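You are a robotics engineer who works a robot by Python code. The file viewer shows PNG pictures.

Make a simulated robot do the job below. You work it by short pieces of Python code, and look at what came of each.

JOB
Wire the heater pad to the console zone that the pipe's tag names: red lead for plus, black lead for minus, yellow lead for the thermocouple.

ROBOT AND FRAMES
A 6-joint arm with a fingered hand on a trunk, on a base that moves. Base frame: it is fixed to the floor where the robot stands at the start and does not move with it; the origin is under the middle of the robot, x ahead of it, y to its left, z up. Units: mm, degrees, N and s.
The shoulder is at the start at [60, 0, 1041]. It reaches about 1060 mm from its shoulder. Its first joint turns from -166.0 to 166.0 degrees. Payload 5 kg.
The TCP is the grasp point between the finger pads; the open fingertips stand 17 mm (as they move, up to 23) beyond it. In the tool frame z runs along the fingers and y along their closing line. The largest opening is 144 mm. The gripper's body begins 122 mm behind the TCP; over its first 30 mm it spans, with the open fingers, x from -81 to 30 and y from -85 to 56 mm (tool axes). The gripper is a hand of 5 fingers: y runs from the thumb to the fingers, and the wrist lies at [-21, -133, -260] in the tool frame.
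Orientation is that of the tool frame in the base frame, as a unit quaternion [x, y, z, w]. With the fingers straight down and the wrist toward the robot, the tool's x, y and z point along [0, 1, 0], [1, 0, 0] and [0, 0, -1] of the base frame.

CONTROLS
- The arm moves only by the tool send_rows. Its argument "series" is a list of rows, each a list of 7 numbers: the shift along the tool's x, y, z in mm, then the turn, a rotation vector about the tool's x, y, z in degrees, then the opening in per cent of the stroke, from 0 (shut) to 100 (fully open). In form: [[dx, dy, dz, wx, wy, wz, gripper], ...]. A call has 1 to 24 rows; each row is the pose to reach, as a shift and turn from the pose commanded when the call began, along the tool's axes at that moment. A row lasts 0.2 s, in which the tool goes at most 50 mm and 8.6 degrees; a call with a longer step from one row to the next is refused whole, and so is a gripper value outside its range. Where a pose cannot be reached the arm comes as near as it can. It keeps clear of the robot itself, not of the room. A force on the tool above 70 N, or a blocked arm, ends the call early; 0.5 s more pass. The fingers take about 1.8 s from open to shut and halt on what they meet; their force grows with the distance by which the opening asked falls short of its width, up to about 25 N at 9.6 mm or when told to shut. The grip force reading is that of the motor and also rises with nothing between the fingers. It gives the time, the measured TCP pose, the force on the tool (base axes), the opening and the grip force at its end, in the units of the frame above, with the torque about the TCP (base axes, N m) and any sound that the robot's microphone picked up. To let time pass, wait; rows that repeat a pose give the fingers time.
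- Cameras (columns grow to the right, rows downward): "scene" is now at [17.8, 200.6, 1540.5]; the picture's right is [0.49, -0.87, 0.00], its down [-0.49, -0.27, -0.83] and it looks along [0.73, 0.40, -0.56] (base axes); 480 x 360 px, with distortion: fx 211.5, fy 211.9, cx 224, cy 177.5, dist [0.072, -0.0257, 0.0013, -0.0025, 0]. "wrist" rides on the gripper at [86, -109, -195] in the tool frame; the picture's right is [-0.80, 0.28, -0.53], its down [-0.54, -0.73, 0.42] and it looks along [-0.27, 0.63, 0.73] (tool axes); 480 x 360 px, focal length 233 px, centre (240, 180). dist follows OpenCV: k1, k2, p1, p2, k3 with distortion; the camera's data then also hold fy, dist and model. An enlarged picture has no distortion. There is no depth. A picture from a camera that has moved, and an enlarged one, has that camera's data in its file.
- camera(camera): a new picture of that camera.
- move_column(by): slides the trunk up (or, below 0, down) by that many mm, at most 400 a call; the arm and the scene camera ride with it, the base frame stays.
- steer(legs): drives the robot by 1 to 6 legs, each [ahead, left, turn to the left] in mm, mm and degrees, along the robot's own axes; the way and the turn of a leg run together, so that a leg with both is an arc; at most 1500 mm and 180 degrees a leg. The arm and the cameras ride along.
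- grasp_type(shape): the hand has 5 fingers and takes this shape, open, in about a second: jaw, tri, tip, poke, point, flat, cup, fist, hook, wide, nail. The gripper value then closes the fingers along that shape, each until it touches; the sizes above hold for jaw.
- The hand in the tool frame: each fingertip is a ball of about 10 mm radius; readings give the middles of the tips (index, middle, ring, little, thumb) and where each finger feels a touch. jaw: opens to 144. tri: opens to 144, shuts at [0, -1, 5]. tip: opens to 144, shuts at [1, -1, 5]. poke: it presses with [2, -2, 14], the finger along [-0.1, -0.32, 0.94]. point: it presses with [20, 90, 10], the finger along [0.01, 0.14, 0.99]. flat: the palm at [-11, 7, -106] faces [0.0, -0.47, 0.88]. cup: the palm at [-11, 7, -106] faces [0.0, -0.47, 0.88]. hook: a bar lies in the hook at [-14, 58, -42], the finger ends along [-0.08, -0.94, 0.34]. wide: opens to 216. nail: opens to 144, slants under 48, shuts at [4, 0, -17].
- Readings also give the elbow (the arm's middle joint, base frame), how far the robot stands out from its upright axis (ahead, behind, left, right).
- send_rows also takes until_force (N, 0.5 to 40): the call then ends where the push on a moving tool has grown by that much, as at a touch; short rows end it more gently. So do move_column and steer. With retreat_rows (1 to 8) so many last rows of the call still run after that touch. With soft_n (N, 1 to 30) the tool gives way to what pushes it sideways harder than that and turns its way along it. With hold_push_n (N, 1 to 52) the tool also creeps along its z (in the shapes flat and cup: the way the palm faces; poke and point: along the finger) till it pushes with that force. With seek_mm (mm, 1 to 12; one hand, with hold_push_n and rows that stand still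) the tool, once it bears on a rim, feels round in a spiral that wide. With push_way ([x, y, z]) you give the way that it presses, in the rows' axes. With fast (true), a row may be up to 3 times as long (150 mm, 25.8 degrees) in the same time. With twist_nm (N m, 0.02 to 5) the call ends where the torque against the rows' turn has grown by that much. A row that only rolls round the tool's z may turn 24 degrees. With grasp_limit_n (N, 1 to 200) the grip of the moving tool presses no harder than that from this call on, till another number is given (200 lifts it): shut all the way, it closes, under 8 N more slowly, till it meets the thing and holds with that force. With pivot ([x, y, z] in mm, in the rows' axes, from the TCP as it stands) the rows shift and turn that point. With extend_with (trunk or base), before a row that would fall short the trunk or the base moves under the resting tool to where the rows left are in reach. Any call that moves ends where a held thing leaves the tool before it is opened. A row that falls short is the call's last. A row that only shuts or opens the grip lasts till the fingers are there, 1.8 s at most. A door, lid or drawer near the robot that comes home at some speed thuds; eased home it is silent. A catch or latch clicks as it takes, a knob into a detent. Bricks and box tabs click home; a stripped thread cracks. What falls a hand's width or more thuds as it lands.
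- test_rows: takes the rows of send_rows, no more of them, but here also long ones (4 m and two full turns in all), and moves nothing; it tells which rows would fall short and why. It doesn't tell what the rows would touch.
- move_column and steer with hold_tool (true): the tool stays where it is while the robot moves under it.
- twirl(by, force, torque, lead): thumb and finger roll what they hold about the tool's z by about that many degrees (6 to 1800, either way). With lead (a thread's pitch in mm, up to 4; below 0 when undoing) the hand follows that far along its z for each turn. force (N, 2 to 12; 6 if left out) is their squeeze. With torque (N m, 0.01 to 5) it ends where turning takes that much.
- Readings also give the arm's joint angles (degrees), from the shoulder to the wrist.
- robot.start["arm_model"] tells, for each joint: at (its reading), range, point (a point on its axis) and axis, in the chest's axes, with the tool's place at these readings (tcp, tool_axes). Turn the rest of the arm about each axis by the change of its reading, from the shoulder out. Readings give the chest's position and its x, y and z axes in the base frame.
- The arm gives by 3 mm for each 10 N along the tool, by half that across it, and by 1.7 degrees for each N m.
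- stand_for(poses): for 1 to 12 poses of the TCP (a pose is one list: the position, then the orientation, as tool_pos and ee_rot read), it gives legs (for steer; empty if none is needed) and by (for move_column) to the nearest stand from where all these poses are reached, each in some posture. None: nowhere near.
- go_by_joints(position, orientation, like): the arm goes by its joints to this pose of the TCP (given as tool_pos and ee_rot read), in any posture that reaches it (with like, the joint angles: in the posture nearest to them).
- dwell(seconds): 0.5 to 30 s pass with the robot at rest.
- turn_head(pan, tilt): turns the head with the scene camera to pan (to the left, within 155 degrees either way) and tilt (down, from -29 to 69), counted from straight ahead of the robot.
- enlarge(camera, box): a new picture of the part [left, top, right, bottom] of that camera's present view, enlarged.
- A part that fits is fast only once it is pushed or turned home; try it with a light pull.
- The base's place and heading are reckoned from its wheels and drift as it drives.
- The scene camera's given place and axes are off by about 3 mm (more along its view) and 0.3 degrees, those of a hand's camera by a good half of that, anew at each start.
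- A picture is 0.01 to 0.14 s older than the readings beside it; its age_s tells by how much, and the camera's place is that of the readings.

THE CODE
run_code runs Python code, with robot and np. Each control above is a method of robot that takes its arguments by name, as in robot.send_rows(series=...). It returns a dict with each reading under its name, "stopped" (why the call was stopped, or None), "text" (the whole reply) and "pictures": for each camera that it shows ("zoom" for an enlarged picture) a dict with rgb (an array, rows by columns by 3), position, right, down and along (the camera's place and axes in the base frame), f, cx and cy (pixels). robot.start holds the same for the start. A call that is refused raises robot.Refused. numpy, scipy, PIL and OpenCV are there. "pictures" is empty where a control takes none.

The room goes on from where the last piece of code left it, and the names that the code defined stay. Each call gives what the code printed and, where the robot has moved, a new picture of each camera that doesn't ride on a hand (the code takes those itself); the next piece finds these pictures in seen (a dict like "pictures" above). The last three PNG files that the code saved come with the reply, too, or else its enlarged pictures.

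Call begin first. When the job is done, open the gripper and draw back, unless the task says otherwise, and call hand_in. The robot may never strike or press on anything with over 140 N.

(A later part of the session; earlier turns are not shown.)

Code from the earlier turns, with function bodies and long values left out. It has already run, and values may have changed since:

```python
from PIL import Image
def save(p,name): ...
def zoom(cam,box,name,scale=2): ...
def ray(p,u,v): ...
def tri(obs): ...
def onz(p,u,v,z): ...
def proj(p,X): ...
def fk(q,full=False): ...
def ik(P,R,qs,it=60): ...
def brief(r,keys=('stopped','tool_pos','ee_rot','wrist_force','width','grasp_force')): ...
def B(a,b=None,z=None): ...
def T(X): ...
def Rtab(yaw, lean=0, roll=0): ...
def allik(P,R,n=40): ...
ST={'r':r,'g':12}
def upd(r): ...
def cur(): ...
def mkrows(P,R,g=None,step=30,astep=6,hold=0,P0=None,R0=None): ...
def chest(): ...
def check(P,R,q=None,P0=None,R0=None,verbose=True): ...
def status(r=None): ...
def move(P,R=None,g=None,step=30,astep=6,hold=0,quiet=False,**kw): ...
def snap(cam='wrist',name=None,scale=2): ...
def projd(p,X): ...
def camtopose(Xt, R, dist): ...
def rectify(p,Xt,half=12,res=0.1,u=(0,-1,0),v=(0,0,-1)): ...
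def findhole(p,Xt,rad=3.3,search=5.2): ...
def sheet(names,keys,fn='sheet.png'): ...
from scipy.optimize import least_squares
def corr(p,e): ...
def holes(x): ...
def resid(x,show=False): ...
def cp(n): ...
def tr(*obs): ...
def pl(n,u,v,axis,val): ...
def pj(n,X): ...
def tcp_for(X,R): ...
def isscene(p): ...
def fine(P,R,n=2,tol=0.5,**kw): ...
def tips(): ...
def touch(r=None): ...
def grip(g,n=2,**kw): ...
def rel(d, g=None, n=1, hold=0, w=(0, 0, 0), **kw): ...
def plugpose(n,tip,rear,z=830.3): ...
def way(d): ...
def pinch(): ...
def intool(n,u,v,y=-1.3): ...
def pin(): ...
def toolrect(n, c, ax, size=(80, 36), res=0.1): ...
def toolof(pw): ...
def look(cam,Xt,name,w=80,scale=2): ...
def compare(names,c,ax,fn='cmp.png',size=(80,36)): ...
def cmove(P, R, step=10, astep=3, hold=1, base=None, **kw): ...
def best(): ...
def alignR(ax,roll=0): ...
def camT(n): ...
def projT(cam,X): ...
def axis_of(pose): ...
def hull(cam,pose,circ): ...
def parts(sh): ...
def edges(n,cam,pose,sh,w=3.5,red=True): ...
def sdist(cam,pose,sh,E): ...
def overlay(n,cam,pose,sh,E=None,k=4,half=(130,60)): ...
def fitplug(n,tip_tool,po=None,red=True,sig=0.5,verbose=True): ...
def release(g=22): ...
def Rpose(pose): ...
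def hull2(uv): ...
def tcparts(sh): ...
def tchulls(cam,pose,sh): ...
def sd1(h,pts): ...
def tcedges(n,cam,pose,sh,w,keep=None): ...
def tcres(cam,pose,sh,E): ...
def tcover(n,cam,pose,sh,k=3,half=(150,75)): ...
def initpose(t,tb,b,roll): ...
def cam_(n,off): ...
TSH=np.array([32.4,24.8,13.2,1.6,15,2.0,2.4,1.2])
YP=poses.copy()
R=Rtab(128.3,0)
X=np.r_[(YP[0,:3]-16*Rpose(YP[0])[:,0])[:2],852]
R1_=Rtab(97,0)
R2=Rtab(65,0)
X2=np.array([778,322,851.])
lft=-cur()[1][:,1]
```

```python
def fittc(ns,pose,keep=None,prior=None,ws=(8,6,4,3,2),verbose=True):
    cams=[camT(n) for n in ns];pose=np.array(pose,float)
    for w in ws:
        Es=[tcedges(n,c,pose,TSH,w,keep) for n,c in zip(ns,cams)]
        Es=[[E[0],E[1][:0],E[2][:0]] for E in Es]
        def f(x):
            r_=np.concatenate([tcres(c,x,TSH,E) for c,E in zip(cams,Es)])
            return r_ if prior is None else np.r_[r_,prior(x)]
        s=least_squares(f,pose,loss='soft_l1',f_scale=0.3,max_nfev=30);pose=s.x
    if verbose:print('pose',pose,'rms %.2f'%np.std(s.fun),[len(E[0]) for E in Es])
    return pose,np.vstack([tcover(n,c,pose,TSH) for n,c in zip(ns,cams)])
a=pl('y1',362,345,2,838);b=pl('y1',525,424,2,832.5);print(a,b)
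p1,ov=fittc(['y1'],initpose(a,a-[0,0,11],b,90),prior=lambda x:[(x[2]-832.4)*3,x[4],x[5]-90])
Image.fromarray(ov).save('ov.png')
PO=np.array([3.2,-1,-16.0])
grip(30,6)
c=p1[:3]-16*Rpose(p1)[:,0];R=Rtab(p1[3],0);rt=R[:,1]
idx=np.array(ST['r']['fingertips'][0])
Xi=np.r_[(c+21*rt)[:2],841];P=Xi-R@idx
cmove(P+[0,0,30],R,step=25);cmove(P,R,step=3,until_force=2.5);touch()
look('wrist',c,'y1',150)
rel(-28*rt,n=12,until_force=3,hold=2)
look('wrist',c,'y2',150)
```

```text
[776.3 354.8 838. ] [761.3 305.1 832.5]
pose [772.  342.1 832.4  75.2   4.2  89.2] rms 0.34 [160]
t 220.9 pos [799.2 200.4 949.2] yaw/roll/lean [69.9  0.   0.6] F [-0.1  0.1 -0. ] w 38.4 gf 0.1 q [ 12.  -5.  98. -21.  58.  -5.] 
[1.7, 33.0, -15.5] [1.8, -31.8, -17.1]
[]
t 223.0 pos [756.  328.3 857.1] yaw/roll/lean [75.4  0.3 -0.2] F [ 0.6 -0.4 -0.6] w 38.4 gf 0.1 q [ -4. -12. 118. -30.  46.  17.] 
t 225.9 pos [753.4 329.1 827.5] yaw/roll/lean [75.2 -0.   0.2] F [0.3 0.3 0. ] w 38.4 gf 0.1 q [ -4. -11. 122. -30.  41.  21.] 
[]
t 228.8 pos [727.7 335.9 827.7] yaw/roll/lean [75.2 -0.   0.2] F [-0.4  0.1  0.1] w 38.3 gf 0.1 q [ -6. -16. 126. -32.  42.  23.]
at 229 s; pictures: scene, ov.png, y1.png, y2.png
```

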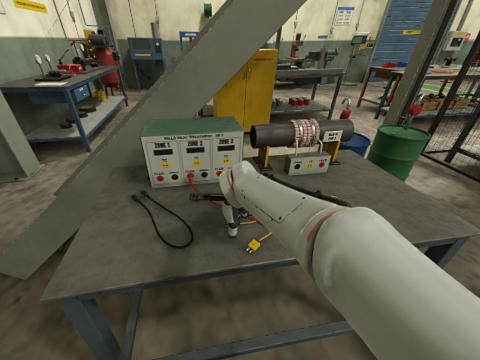

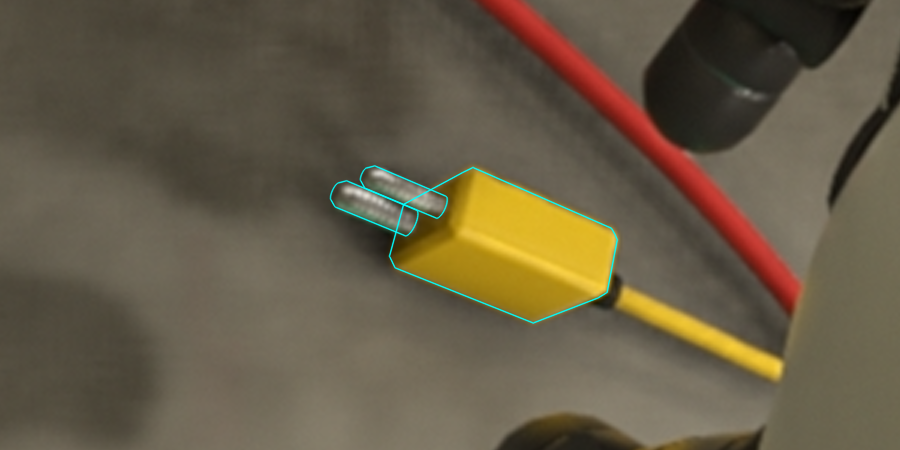

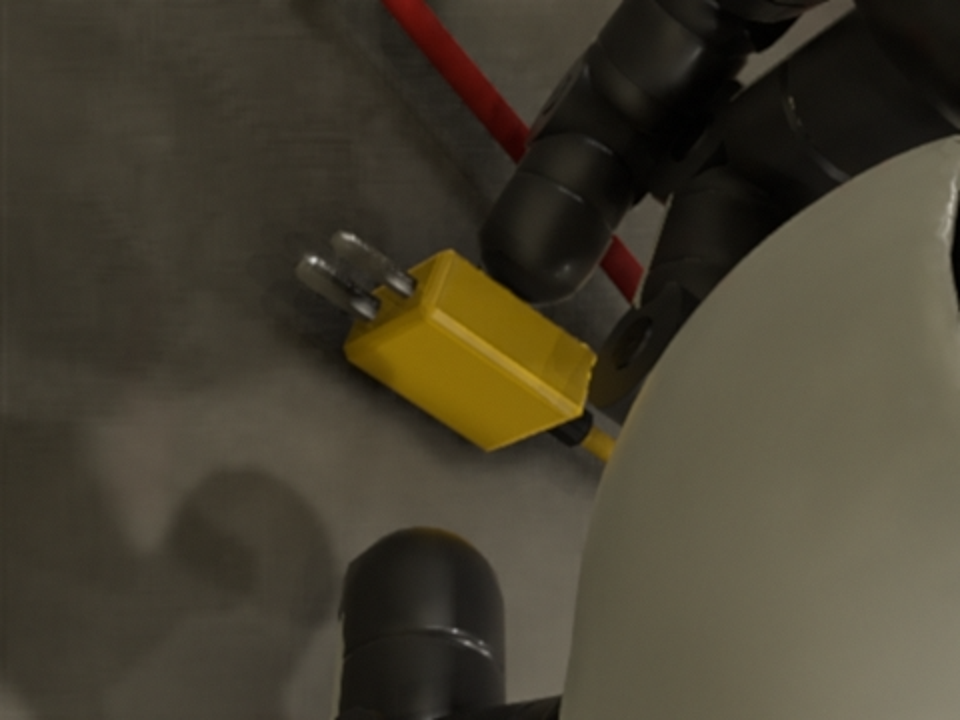

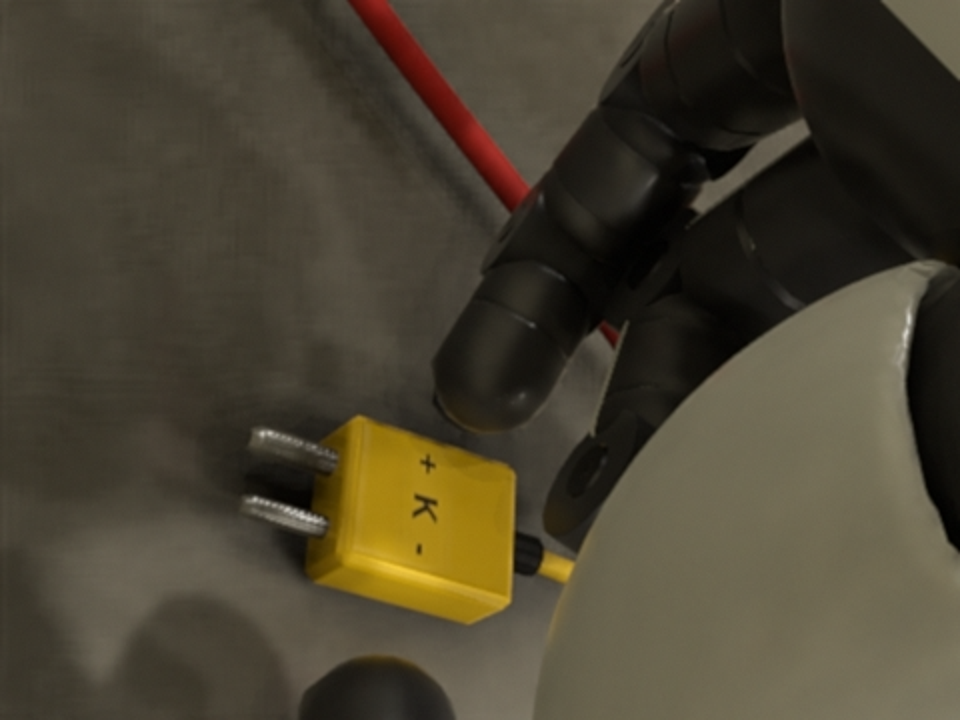

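```python
rel([0,0,60],n=4)
cmove([820,250,930],Rtab(60,0),step=25)
look('wrist',[800,310,830],'k1',300);look('scene',[800,310,830],'k2',140)
```

```text
t 230.0 pos [726.2 336.2 886.8] yaw/roll/lean [75.2 -0.   0.2] F [-0.3  0.1  0.1] w 38.3 gf 0.2 q [ -6. -18. 119. -31.  52.  16.] 
t 231.9 pos [819.6 252.4 930.6] yaw/roll/lean [60.2  0.4  0. ] F [-0.5  0.4  0.2] w 38.3 gf 0.0 q [  2.  -2.  98. -37.  62.  20.]
at 232 s; pictures: scene, k1.png, k2.png
```

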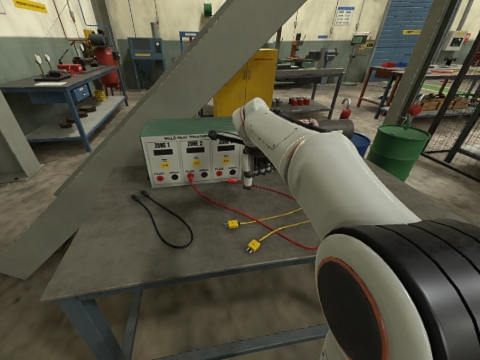

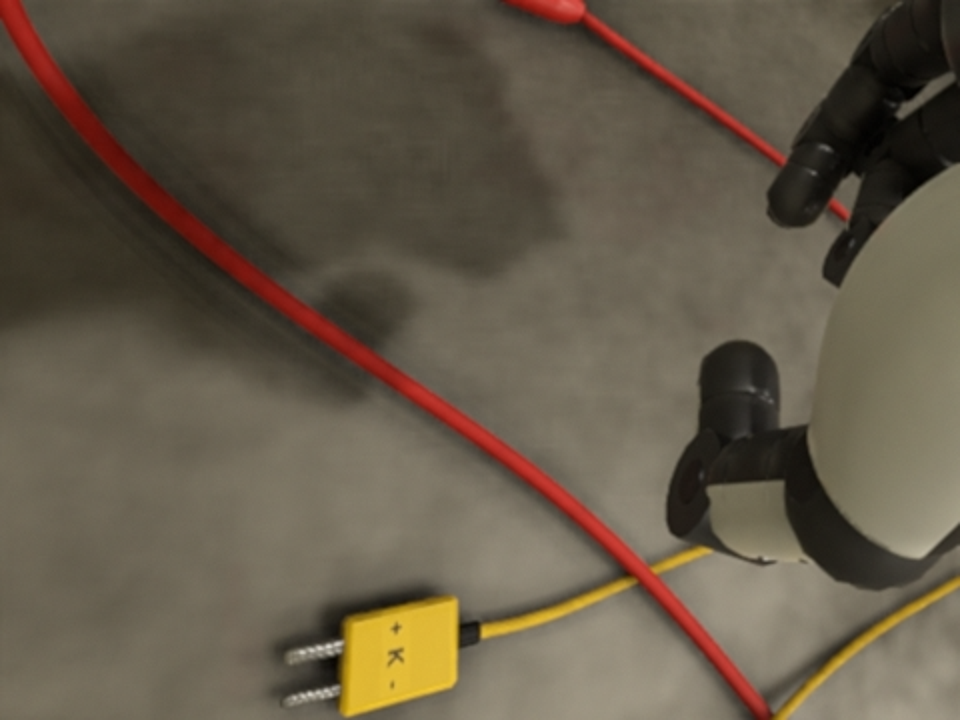

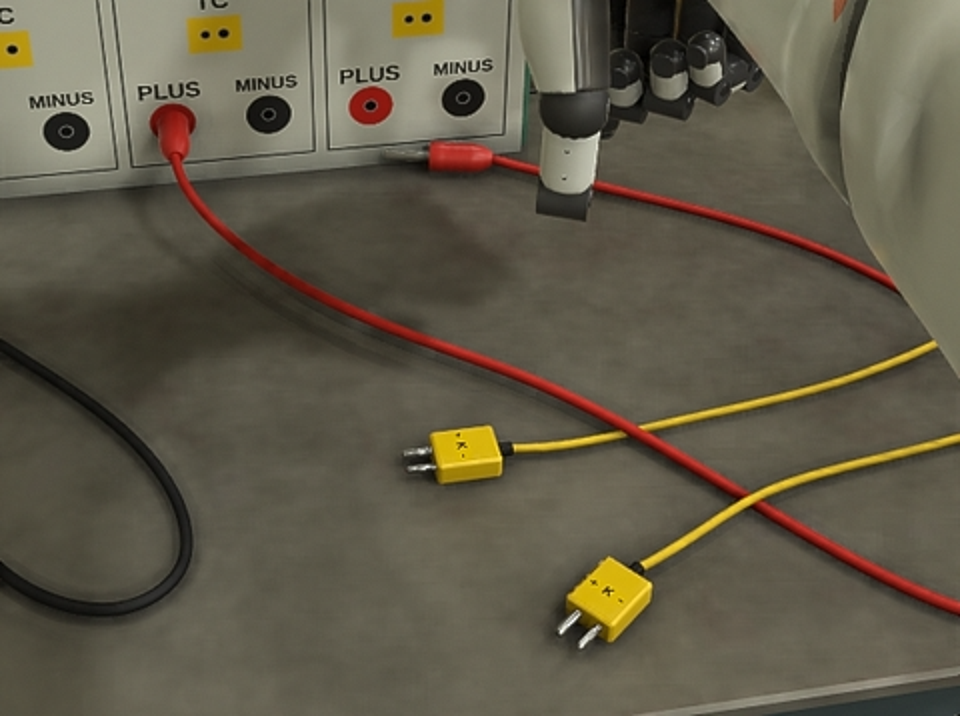

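```python
from scipy.interpolate import splprep,splev
c1=np.array([(8,0),(45,70),(100,140),(160,203),(240,270),(330,333),(420,396),(500,452),(580,516),(645,577),(700,640),(765,715)],float)
c2=np.array([(176,160),(195,205),(235,243),(290,281),(360,316),(440,346),(520,376),(580,403),(636,433),(700,470),(755,503),(850,558)],float)
def dense(c): return np.array(splev(np.linspace(0,1,400),splprep(c.T,s=0,k=3)[0])).T
D1=dense(c1)
for u,v in c2[2:-1]:
    best_=min((tr(('k1',a,b),('k2',u,v))[1][0],i) for i,(a,b) in enumerate(D1))
    print(tr(('k1',*D1[best_[1]]),('k2',u,v)))
print('Y1',pl('k2',403,460,2,826.5),pl('k2',513,449,2,826.5),'Y2',pl('k2',570,640,2,826.5),pl('k2',642,566,2,826.5))
```

```text
(array([904.4, 432.8, 846.7]), [0.14, 0.14])
(array([873.3, 404.6, 839.5]), [0.12, 0.12])
(array([844.9, 369.3, 832.4]), [0.07, 0.07])
(array([814.8, 330.4, 830.7]), [0.02, 0.02])
(array([785.5, 293.4, 829.6]), [0.03, 0.03])
(array([762.1, 267.3, 827.8]), [0.07, 0.07])
(array([739.2, 244.4, 824.7]), [0.04, 0.04])
(array([710.6, 220.7, 823.3]), [0.04, 0.04])
(array([687.6, 200.9, 820.6]), [0.12, 0.12])
Y1 [738.6 363.8 826.5] [736.9 308.7 826.5] Y2 [620.8 311.5 826.5] [654.7 268.5 826.5]
at 232 s; pictures: none, as the robot has not moved
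```

```python
R=Rtab(42,0);X=np.array([879,410.5,831.5])
grip(20,5)
ok,q=check(tcp_for(X+[0,0,60],R),R)
cmove(tcp_for(X+[0,0,60],R),R,step=25);cmove(tcp_for(X+[0,0,30],R),R)
cmove(tcp_for(X,R),R,step=3,until_force=2.5);touch()
look('wrist',X,'y1',150)
grip(0,5,grasp_limit_n=3)
rel([0,0,20],n=4,hold=1,until_force=3)
look('wrist',X+[0,0,20],'y2',150)
```

```text
t 233.6 pos [819.2 251.7 929.3] yaw/roll/lean [60.   0.2  0.1] F [-0.  -0.3 -0. ] w 28.0 gf 0.1 q [  2.  -2.  98. -37.  61.  20.] 
[2.9, 25.1, -16.3] [3.0, -26.4, -17.9]
[]
path ok True end q [-19.3  16.5  83.6 -59.8  80.8  54.6] max step 2.9
t 236.3 pos [876.8 406.6 876.6] yaw/roll/lean [42.1 -0.1 -0.1] F [-0.6  0.   0.9] w 28.2 gf 0.1 q [-19.  16.  84. -60.  81.  54.] 
t 237.4 pos [877.4 407.9 847.1] yaw/roll/lean [41.6  0.3  0.2] F [0.1 0.8 0.2] w 28.2 gf 0.1 q [-19.  17.  87. -59.  77.  58.] 
t 240.1 pos [878.  409.6 817.1] yaw/roll/lean [42.1 -0.2  0.3] F [-0.4  0.1 -0.3] w 28.2 gf 0.1 q [-19.  18.  90. -59.  73.  63.] 
[]
t 242.4 pos [878.  409.6 817.1] yaw/roll/lean [42.1 -0.2  0.3] F [-0.   0.   0.1] w 0.0 gf 2.8 q [-19.  18.  90. -59.  73.  63.] 
[6.2, 5.2, -16.5] [3.1, -10.8, -18.2]
[]
t 243.7 pos [877.1 409.9 834.9] yaw/roll/lean [42.1 -0.2  0.3] F [-0.8 -1.  -1.3] w 0.0 gf 3.1 q [-19.  17.  88. -59.  75.  60.]
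at 244 s; pictures: scene, y1.png, y2.png
```

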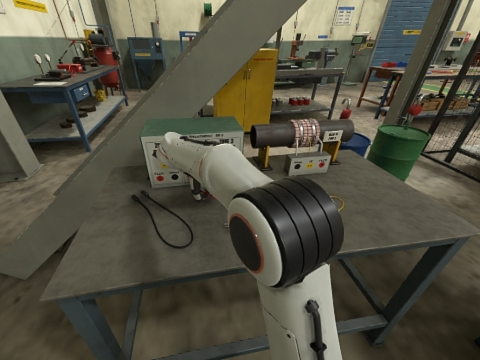

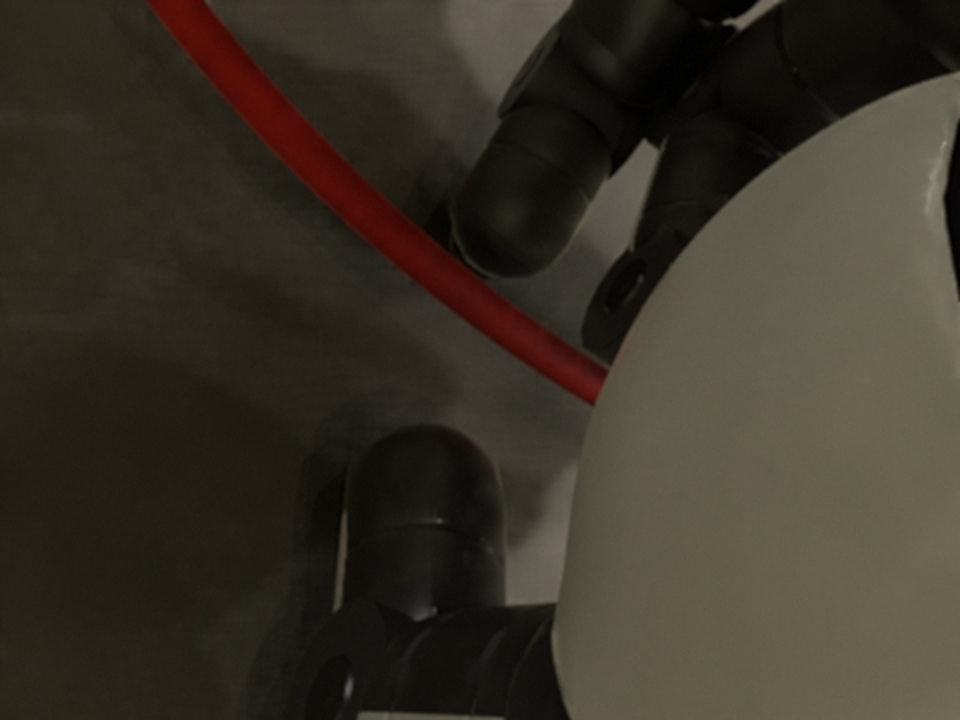

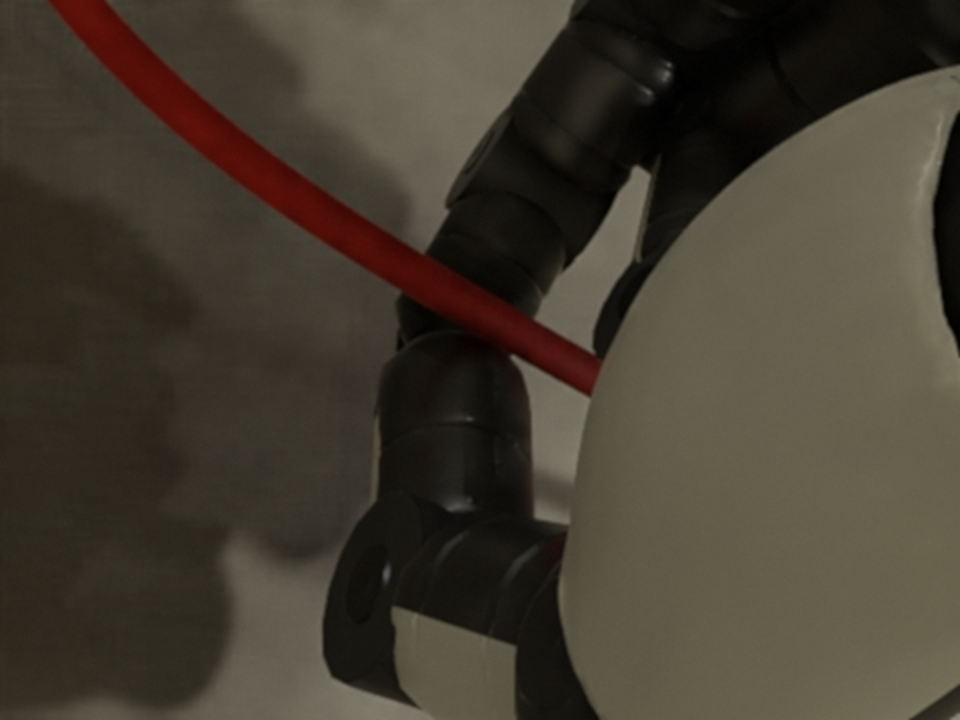

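```python
R=Rtab(50,0)
r=cmove(tcp_for([810,345,864],R),R,step=5,until_force=4,hold=0)
look('scene',[760,320,830],'k2',140)
if not r['stopped']:
    R=Rtab(50,0);check(tcp_for([705,395,864],R),R)
    r=cmove(tcp_for([705,395,864],R),R,step=5.2,until_force=4,hold=0)
    look('scene',[720,320,830],'k3',140);snap('wrist','w.png')
```

```text
t 248.2 pos [809.6 345.2 850.1] yaw/roll/lean [49.9  0.1 -0.2] F [ 0.   0.4 -0.5] w 0.0 gf 3.3 q [-13.   2. 106. -53.  64.  52.] 
path ok True end q [-23.9 -12.4 120.1 -58.1  70.9  60.3] max step 0.9
t 253.8 pos [702.3 392.7 848.9] yaw/roll/lean [49.9  0.1 -0.2] F [-0.4  0.5  0. ] w 0.0 gf 2.9 q [-24. -12. 120. -58.  72.  60.]
at 254 s; pictures: scene, k2.png, k3.png, w.png
```

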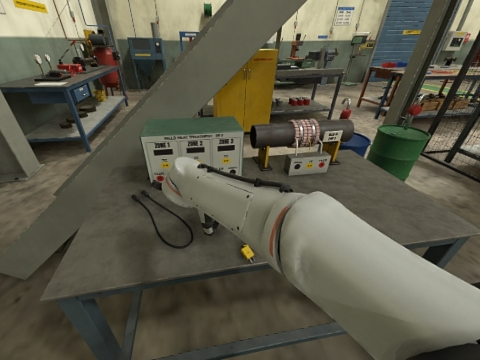

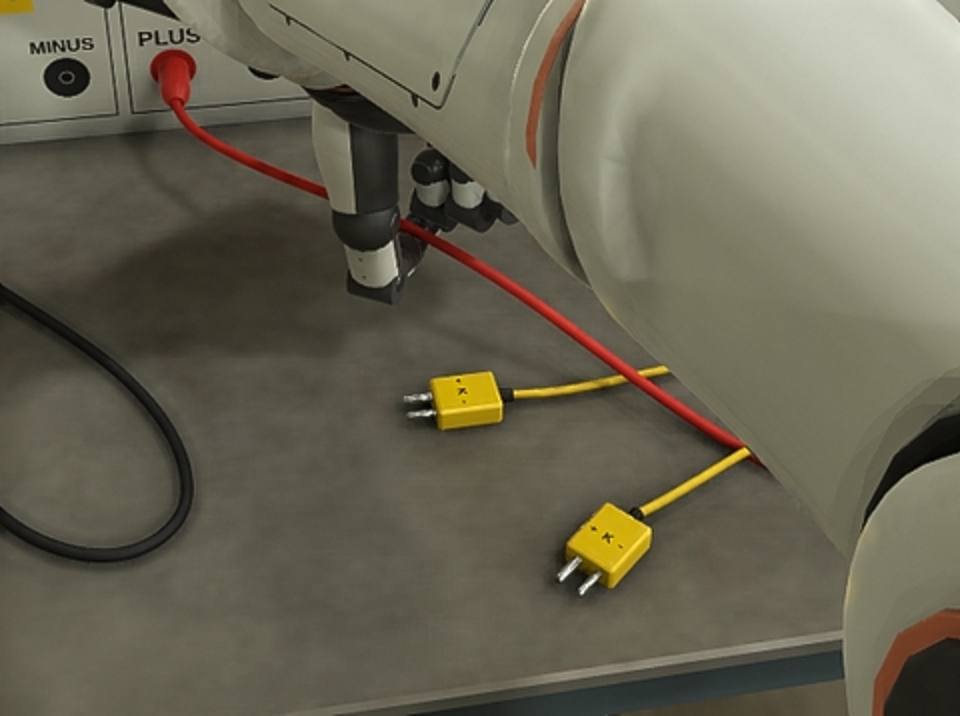

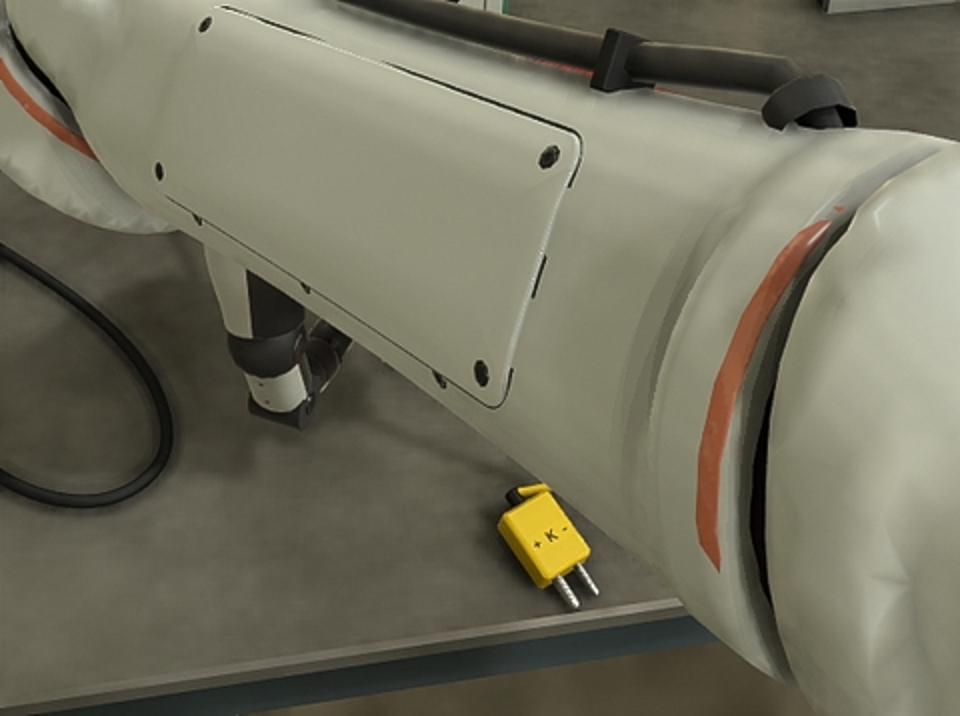

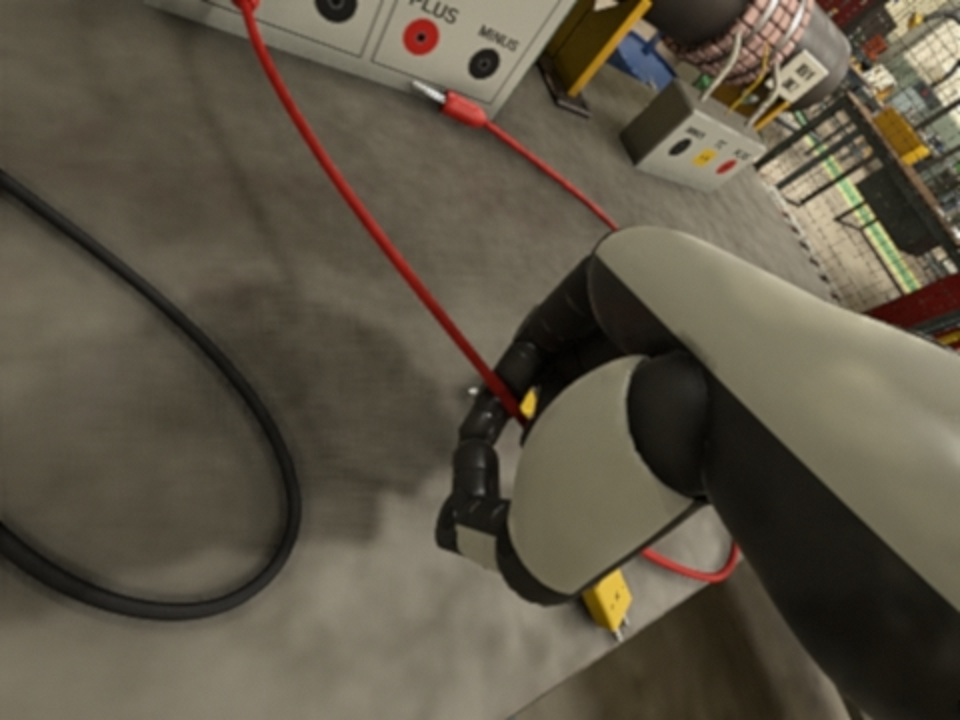

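```python
print(pl('k3',585,600,2,826.5),pl('k3',513,497,2,826.5))
r=rel([0,5,-30],n=10,until_force=2.5)
snap('wrist','w.png');look('scene',[680,320,830],'k3',140)
```

```text
[585.5 306.4 826.5] [641.6 322.6 826.5]
t 256.3 pos [703.  397.7 817.9] yaw/roll/lean [49.9  0.1 -0.2] F [ 0.2  0.2 -0.9] w 0.0 gf 3.6 q [-25. -10. 123. -59.  68.  65.]
at 256 s; pictures: scene, w.png, k3.png
```

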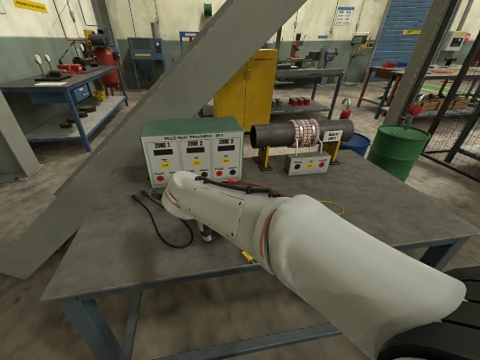

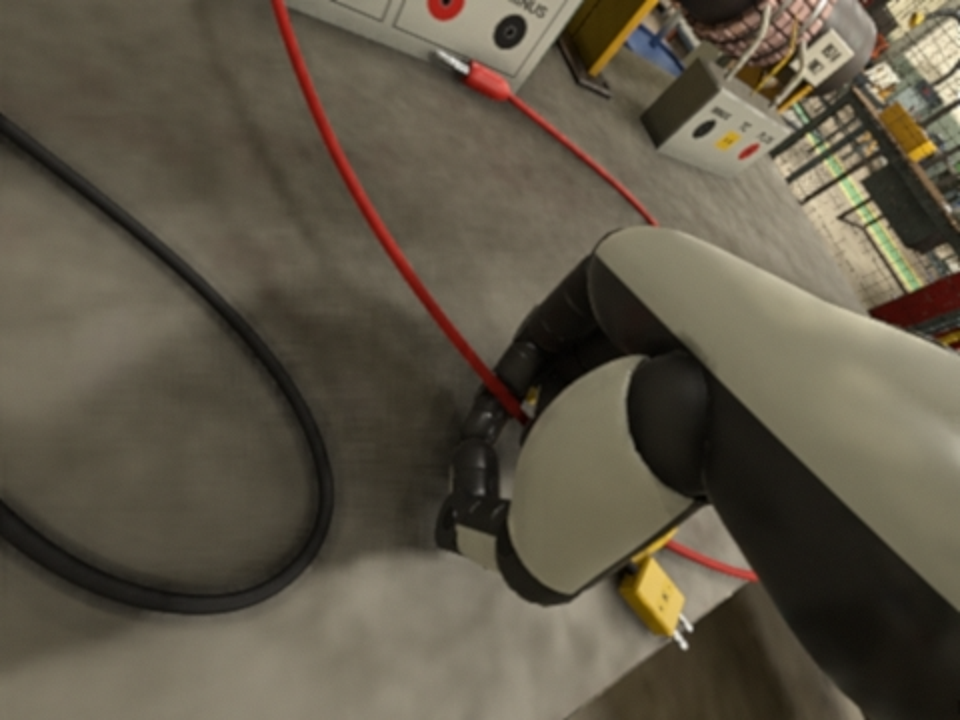

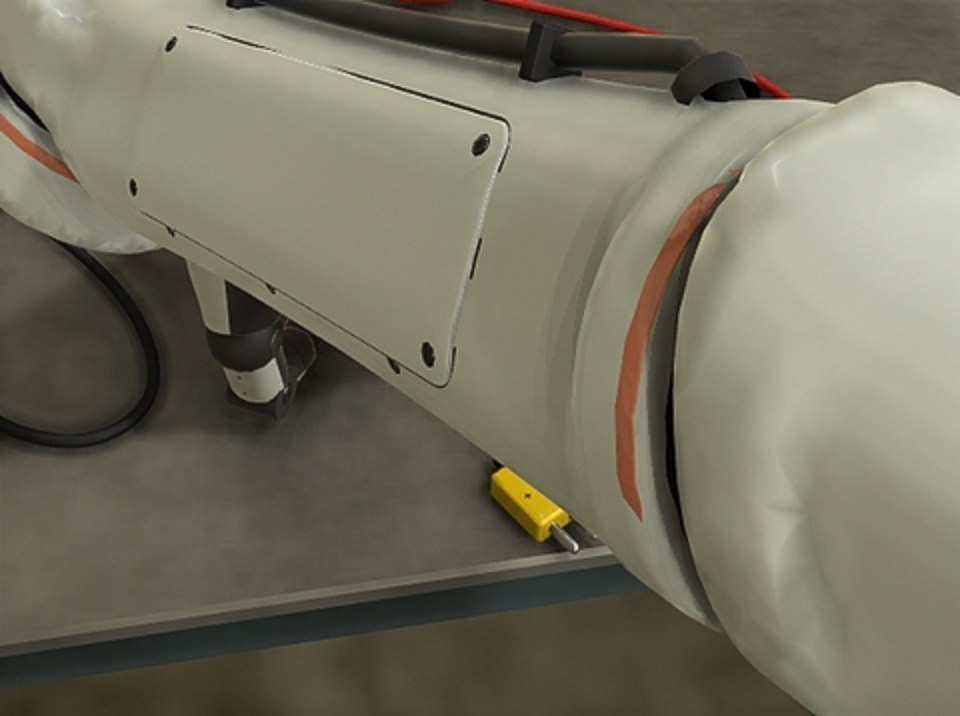

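```python
p,R=cur()
rows=[]
for k in range(1,13):
    f=k/12;g=40*f
    d=-R[:,1]*(30*f)+np.array([0,8*f,0])+np.array([0,0,26*min(1,f*1.6)])
    rows.append([float(v) for v in [*(R.T@d),0,0,0,g]])
rows+=[rows[-1]]*4;ST['g']=40
r=upd(robot.send_rows(series=rows,until_force=4));status();print(r['fingertips']);touch()
snap('wrist','w.png');look('scene',[680,320,830],'k3',140)
```

```text
t 259.9 pos [680.9 426.4 844.5] yaw/roll/lean [50.   0.1 -0.2] F [ 0.8  0.4 -0.3] w 58.0 gf 0.1 q [-30. -13. 121. -60.  75.  64.] 
[[0.2, 37.9, -7.7], [-12.4, -5.9, -66.9], [-36.1, -10.0, -79.0], [-52.6, -11.9, -87.3], [-0.2, -39.5, -9.1]]
[]
at 260 s; pictures: scene, w.png, k3.png
```

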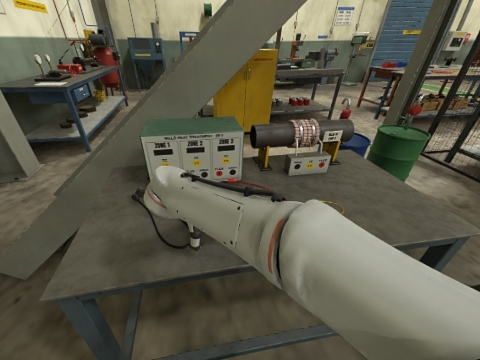

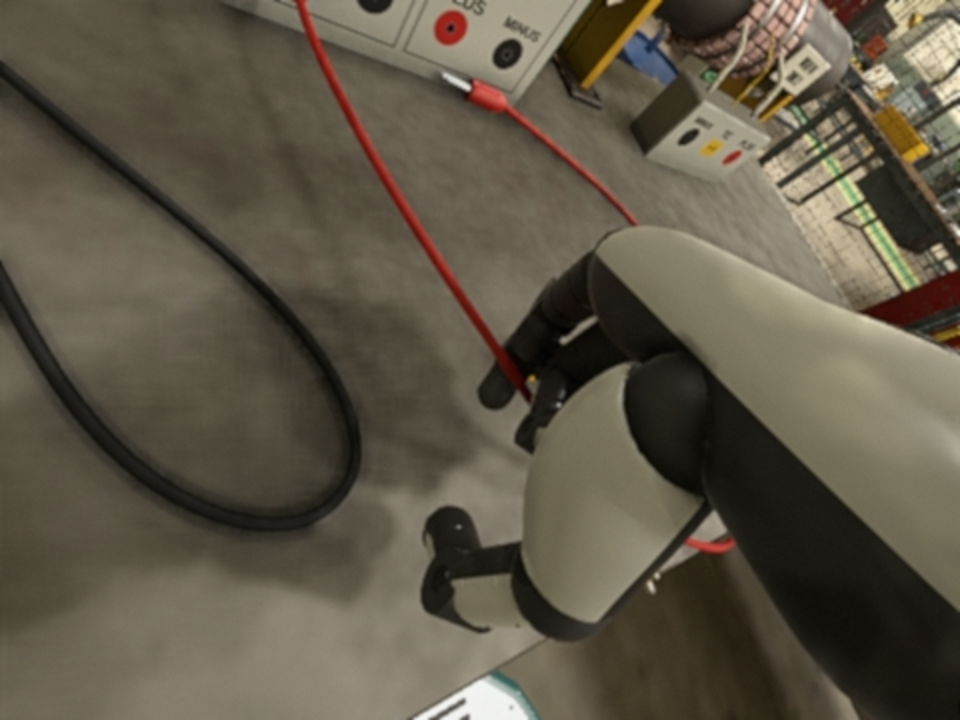

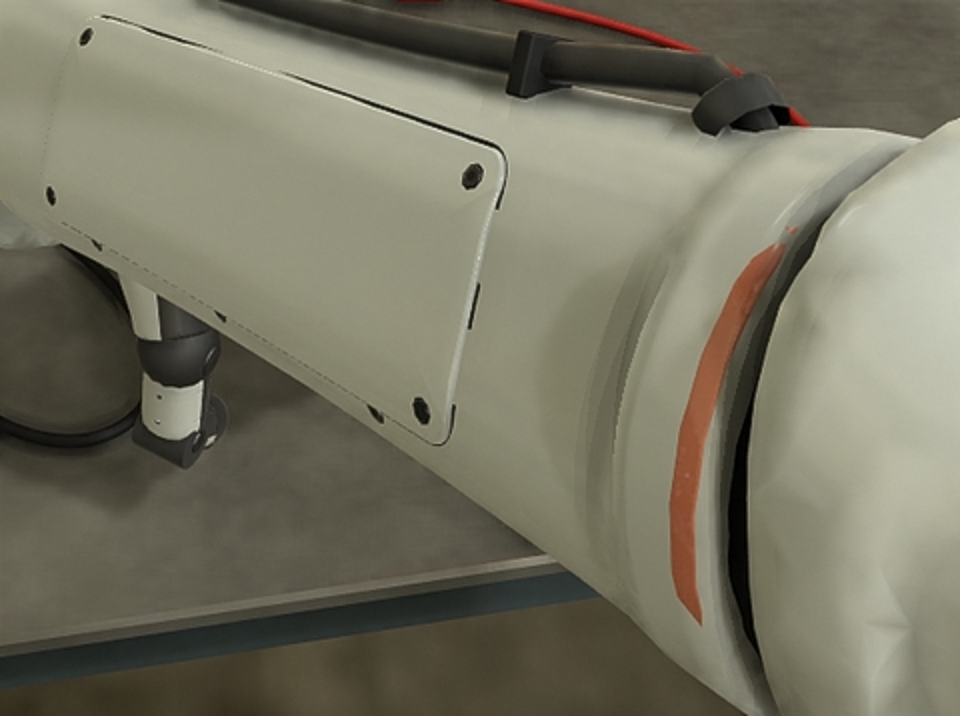

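```python
p,R=cur()
rows=[]
for k in range(1,11):
    f=k/10;g=40+18*f
    d=-R[:,1]*(10*f)+np.array([0,0,-3*f])
    rows.append([float(v) for v in [*(R.T@d),0,0,0,g]])
rows+=[rows[-1]]*4;ST['g']=58
r=upd(robot.send_rows(series=rows,until_force=4));status();print(r['fingertips']);touch()
snap('wrist','w.png')
```

```text
t 262.9 pos [673.2 430.9 841.5] yaw/roll/lean [49.9  0.1 -0.2] F [ 0.8 -0.1 -0.3] w 81.8 gf 0.1 q [-32. -14. 122. -61.  76.  65.] 
[[0.5, 51.3, 6.1], [-12.4, -5.9, -66.9], [-36.1, -9.9, -78.4], [-51.2, -12.2, -87.9], [0.3, -54.0, 3.9]]
[]
at 263 s; pictures: scene, w.png
```

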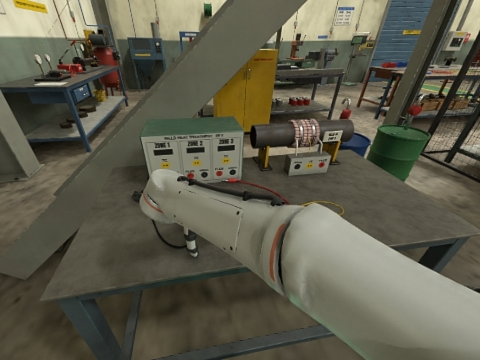

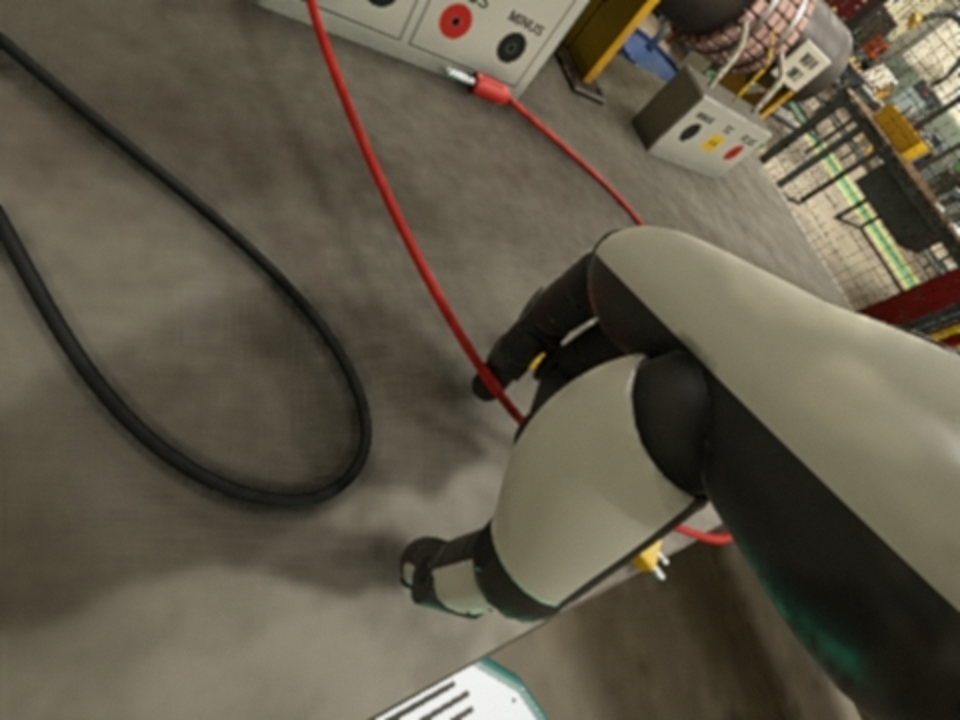

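```python
p,R=cur()
rel(12*R[:,1]+[0,0,-2],n=5,until_force=3)
rel(10*R[:,1]+[0,0,35],n=7)
snap('wrist','w.png')
rel([0,0,35],n=3)
look('wrist',[660,330,830],'k1',300)
```

```text
t 264.2 pos [681.2 424.4 839.6] yaw/roll/lean [49.9  0.2 -0.1] F [0.  0.4 0.3] w 83.0 gf 0.1 q [-30. -13. 122. -60.  75.  65.] 
t 266.2 pos [689.  417.9 874.7] yaw/roll/lean [49.9  0.1 -0.2] F [-0.6  0.   0.2] w 83.0 gf 0.0 q [-28. -13. 117. -60.  78.  59.] 
t 267.1 pos [690.2 417.7 909.3] yaw/roll/lean [49.9  0.1 -0.2] F [ 0.  -0.5 -0.2] w 83.0 gf 0.1 q [-28. -14. 113. -60.  83.  54.]
at 267 s; pictures: scene, w.png, k1.png
```

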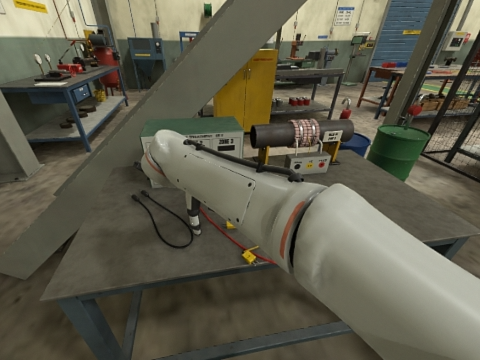

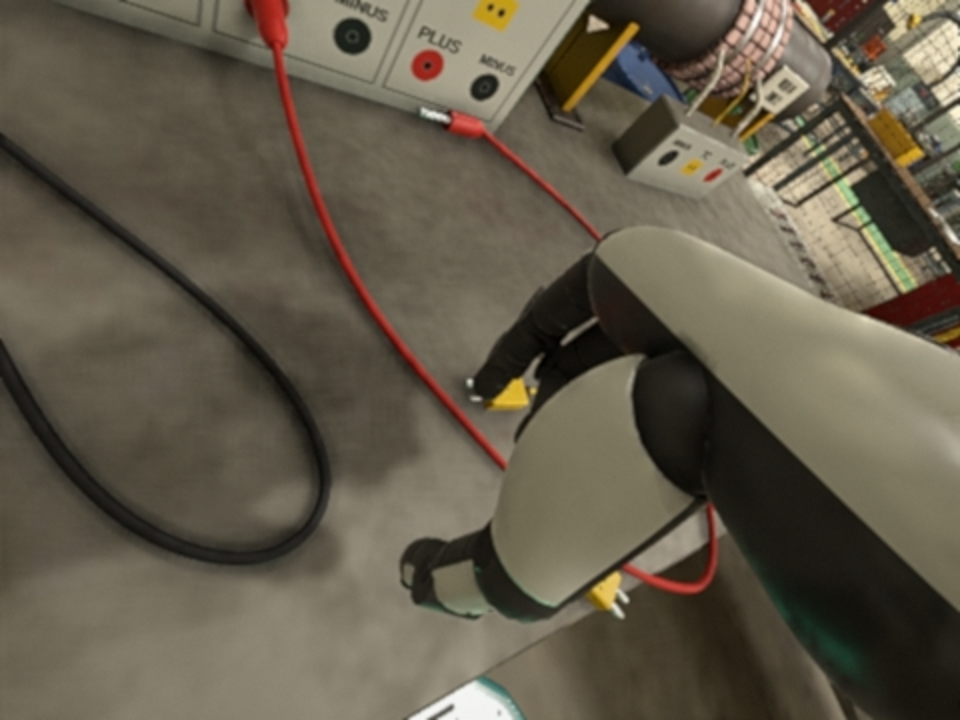

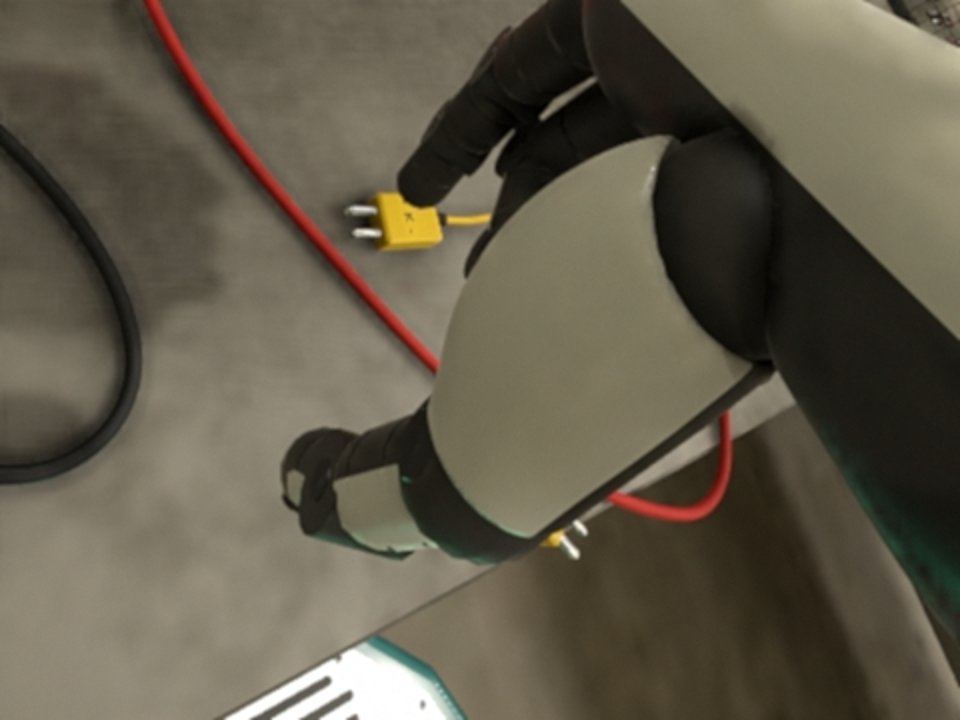

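```python
R=Rtab(100,0);P=np.array([680,200,950.]);check(P,R)
cmove(P,R,g=22,step=25) if False else move(P,R,g=22,step=25)
snap('wrist','w.png');look('wrist',[620,290,830],'k1',160);look('scene',[680,220,830],'k2',200)
```

```text
path ok True end q [ 27.6 -18.2 110.8   6.2  69.6 -64.4] max step 7.5
t 269.5 pos [679.7 199.  947.4] yaw/roll/lean [100.3  -0.3   0.2] F [-0.5 -0.5  0.1] w 31.7 gf 0.1 q [ 28. -18. 111.   7.  70. -66.]
at 269 s; pictures: scene, w.png, k1.png, k2.png
```

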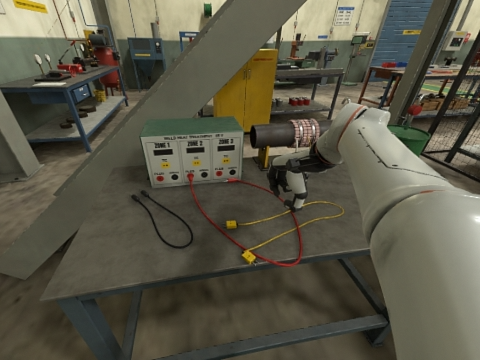

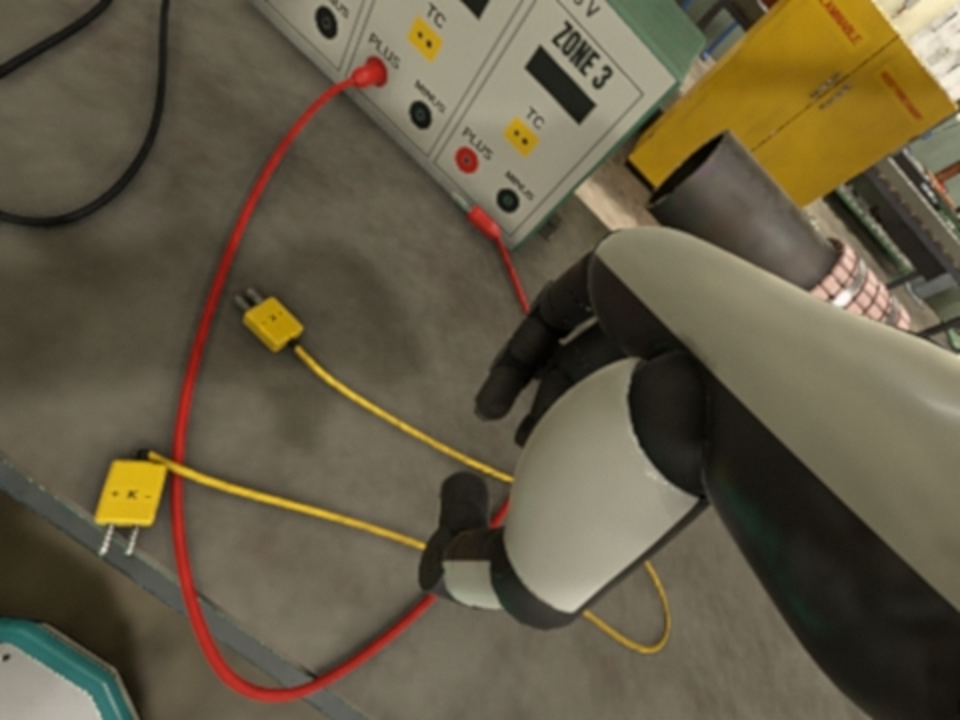

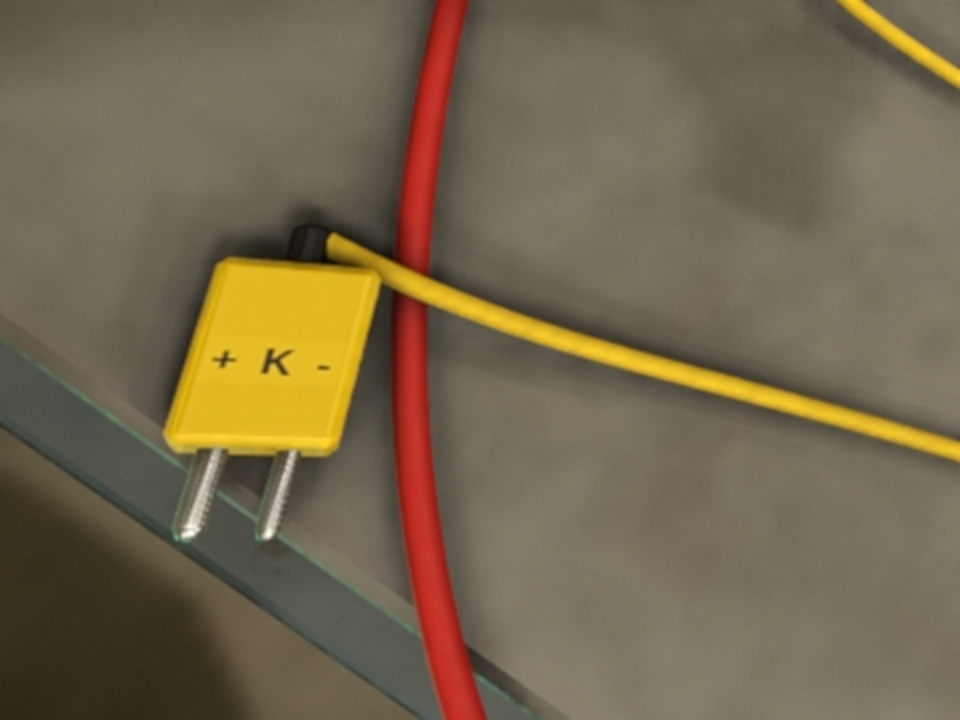

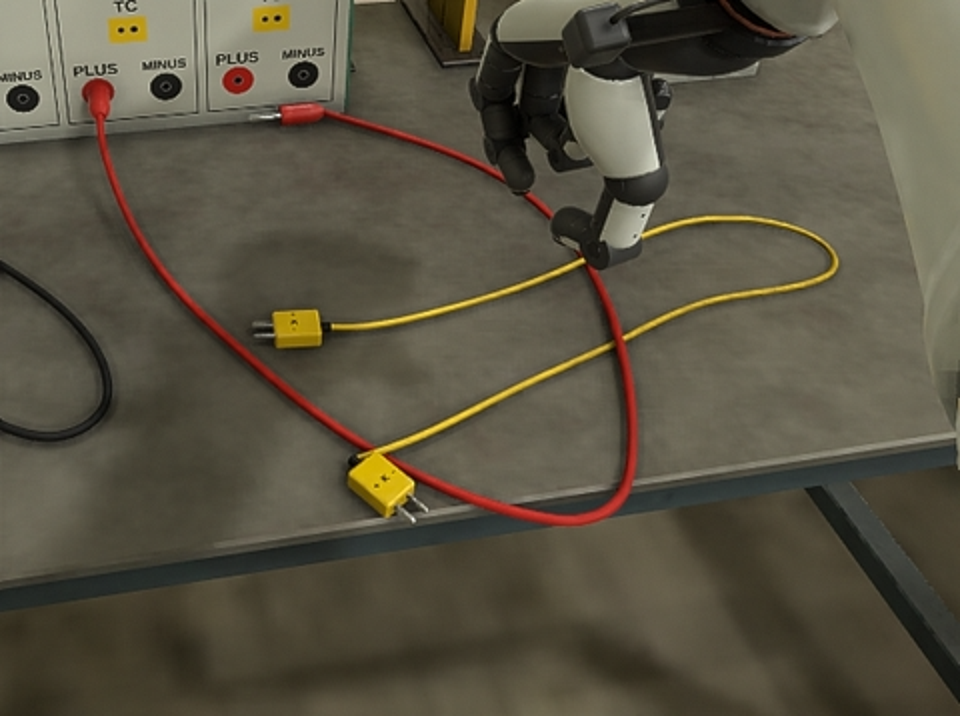

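```python
a=(pl('k1',186,535,2,826.6)+pl('k1',266,536,2,826.6))/2;b=pl('k1',310,235,2,826.6)
flat=lambda x:[(x[2]-826.7)*3,x[4]*2,x[5]*2]
p2,ov=fittc(['k1'],initpose(a,a,b,0),prior=flat);Image.fromarray(ov).save('ov.png')
c=p2[:3]-14*Rpose(p2)[:,0];print(c)
print('edge',pl('k1',0,325,2,820),pl('k1',520,695,2,820),'red',pl('k1',410,380,2,823),pl('k1',450,0,2,823))
r=upd(robot.grasp_type(shape='poke'));print(r['fingertips'],r['width'])
PK=np.array([2,-2,14.])
Ra=Rtab(125,0);Rb=Rtab(45,0);top=np.r_[c[:2],833.3]
ok,q=check(top+[0,0,30]-Ra@PK,Ra)
check([630,400,833]-Rb@PK,Rb,q,top-Ra@PK,Ra)
```

```text
pose [ 588.   305.4  824.9 -146.7   -2.6    1.1] rms 0.49 [275]
[599.7 313.1 825.5]
edge [582.7 350.2 820. ] [582.3 241.3 820. ] red [611.5 295.4 823. ] [671.9 346.6 823. ]
[[2.2, 5.9, 5.9], [-13.6, -3.9, -59.5], [-35.8, -8.7, -73.7], [-52.7, -11.6, -80.9], [13.8, 1.3, -56.0]] 0.5
path ok True end q [ 20.3 -29.7 129.4  13.9  72.8 -87.1] max step 1.3
path ok True end q [-31.6 -21.  127.5 -62.2  81.5  66.1] max step 10.9
at 271 s; pictures: scene, ov.png
```

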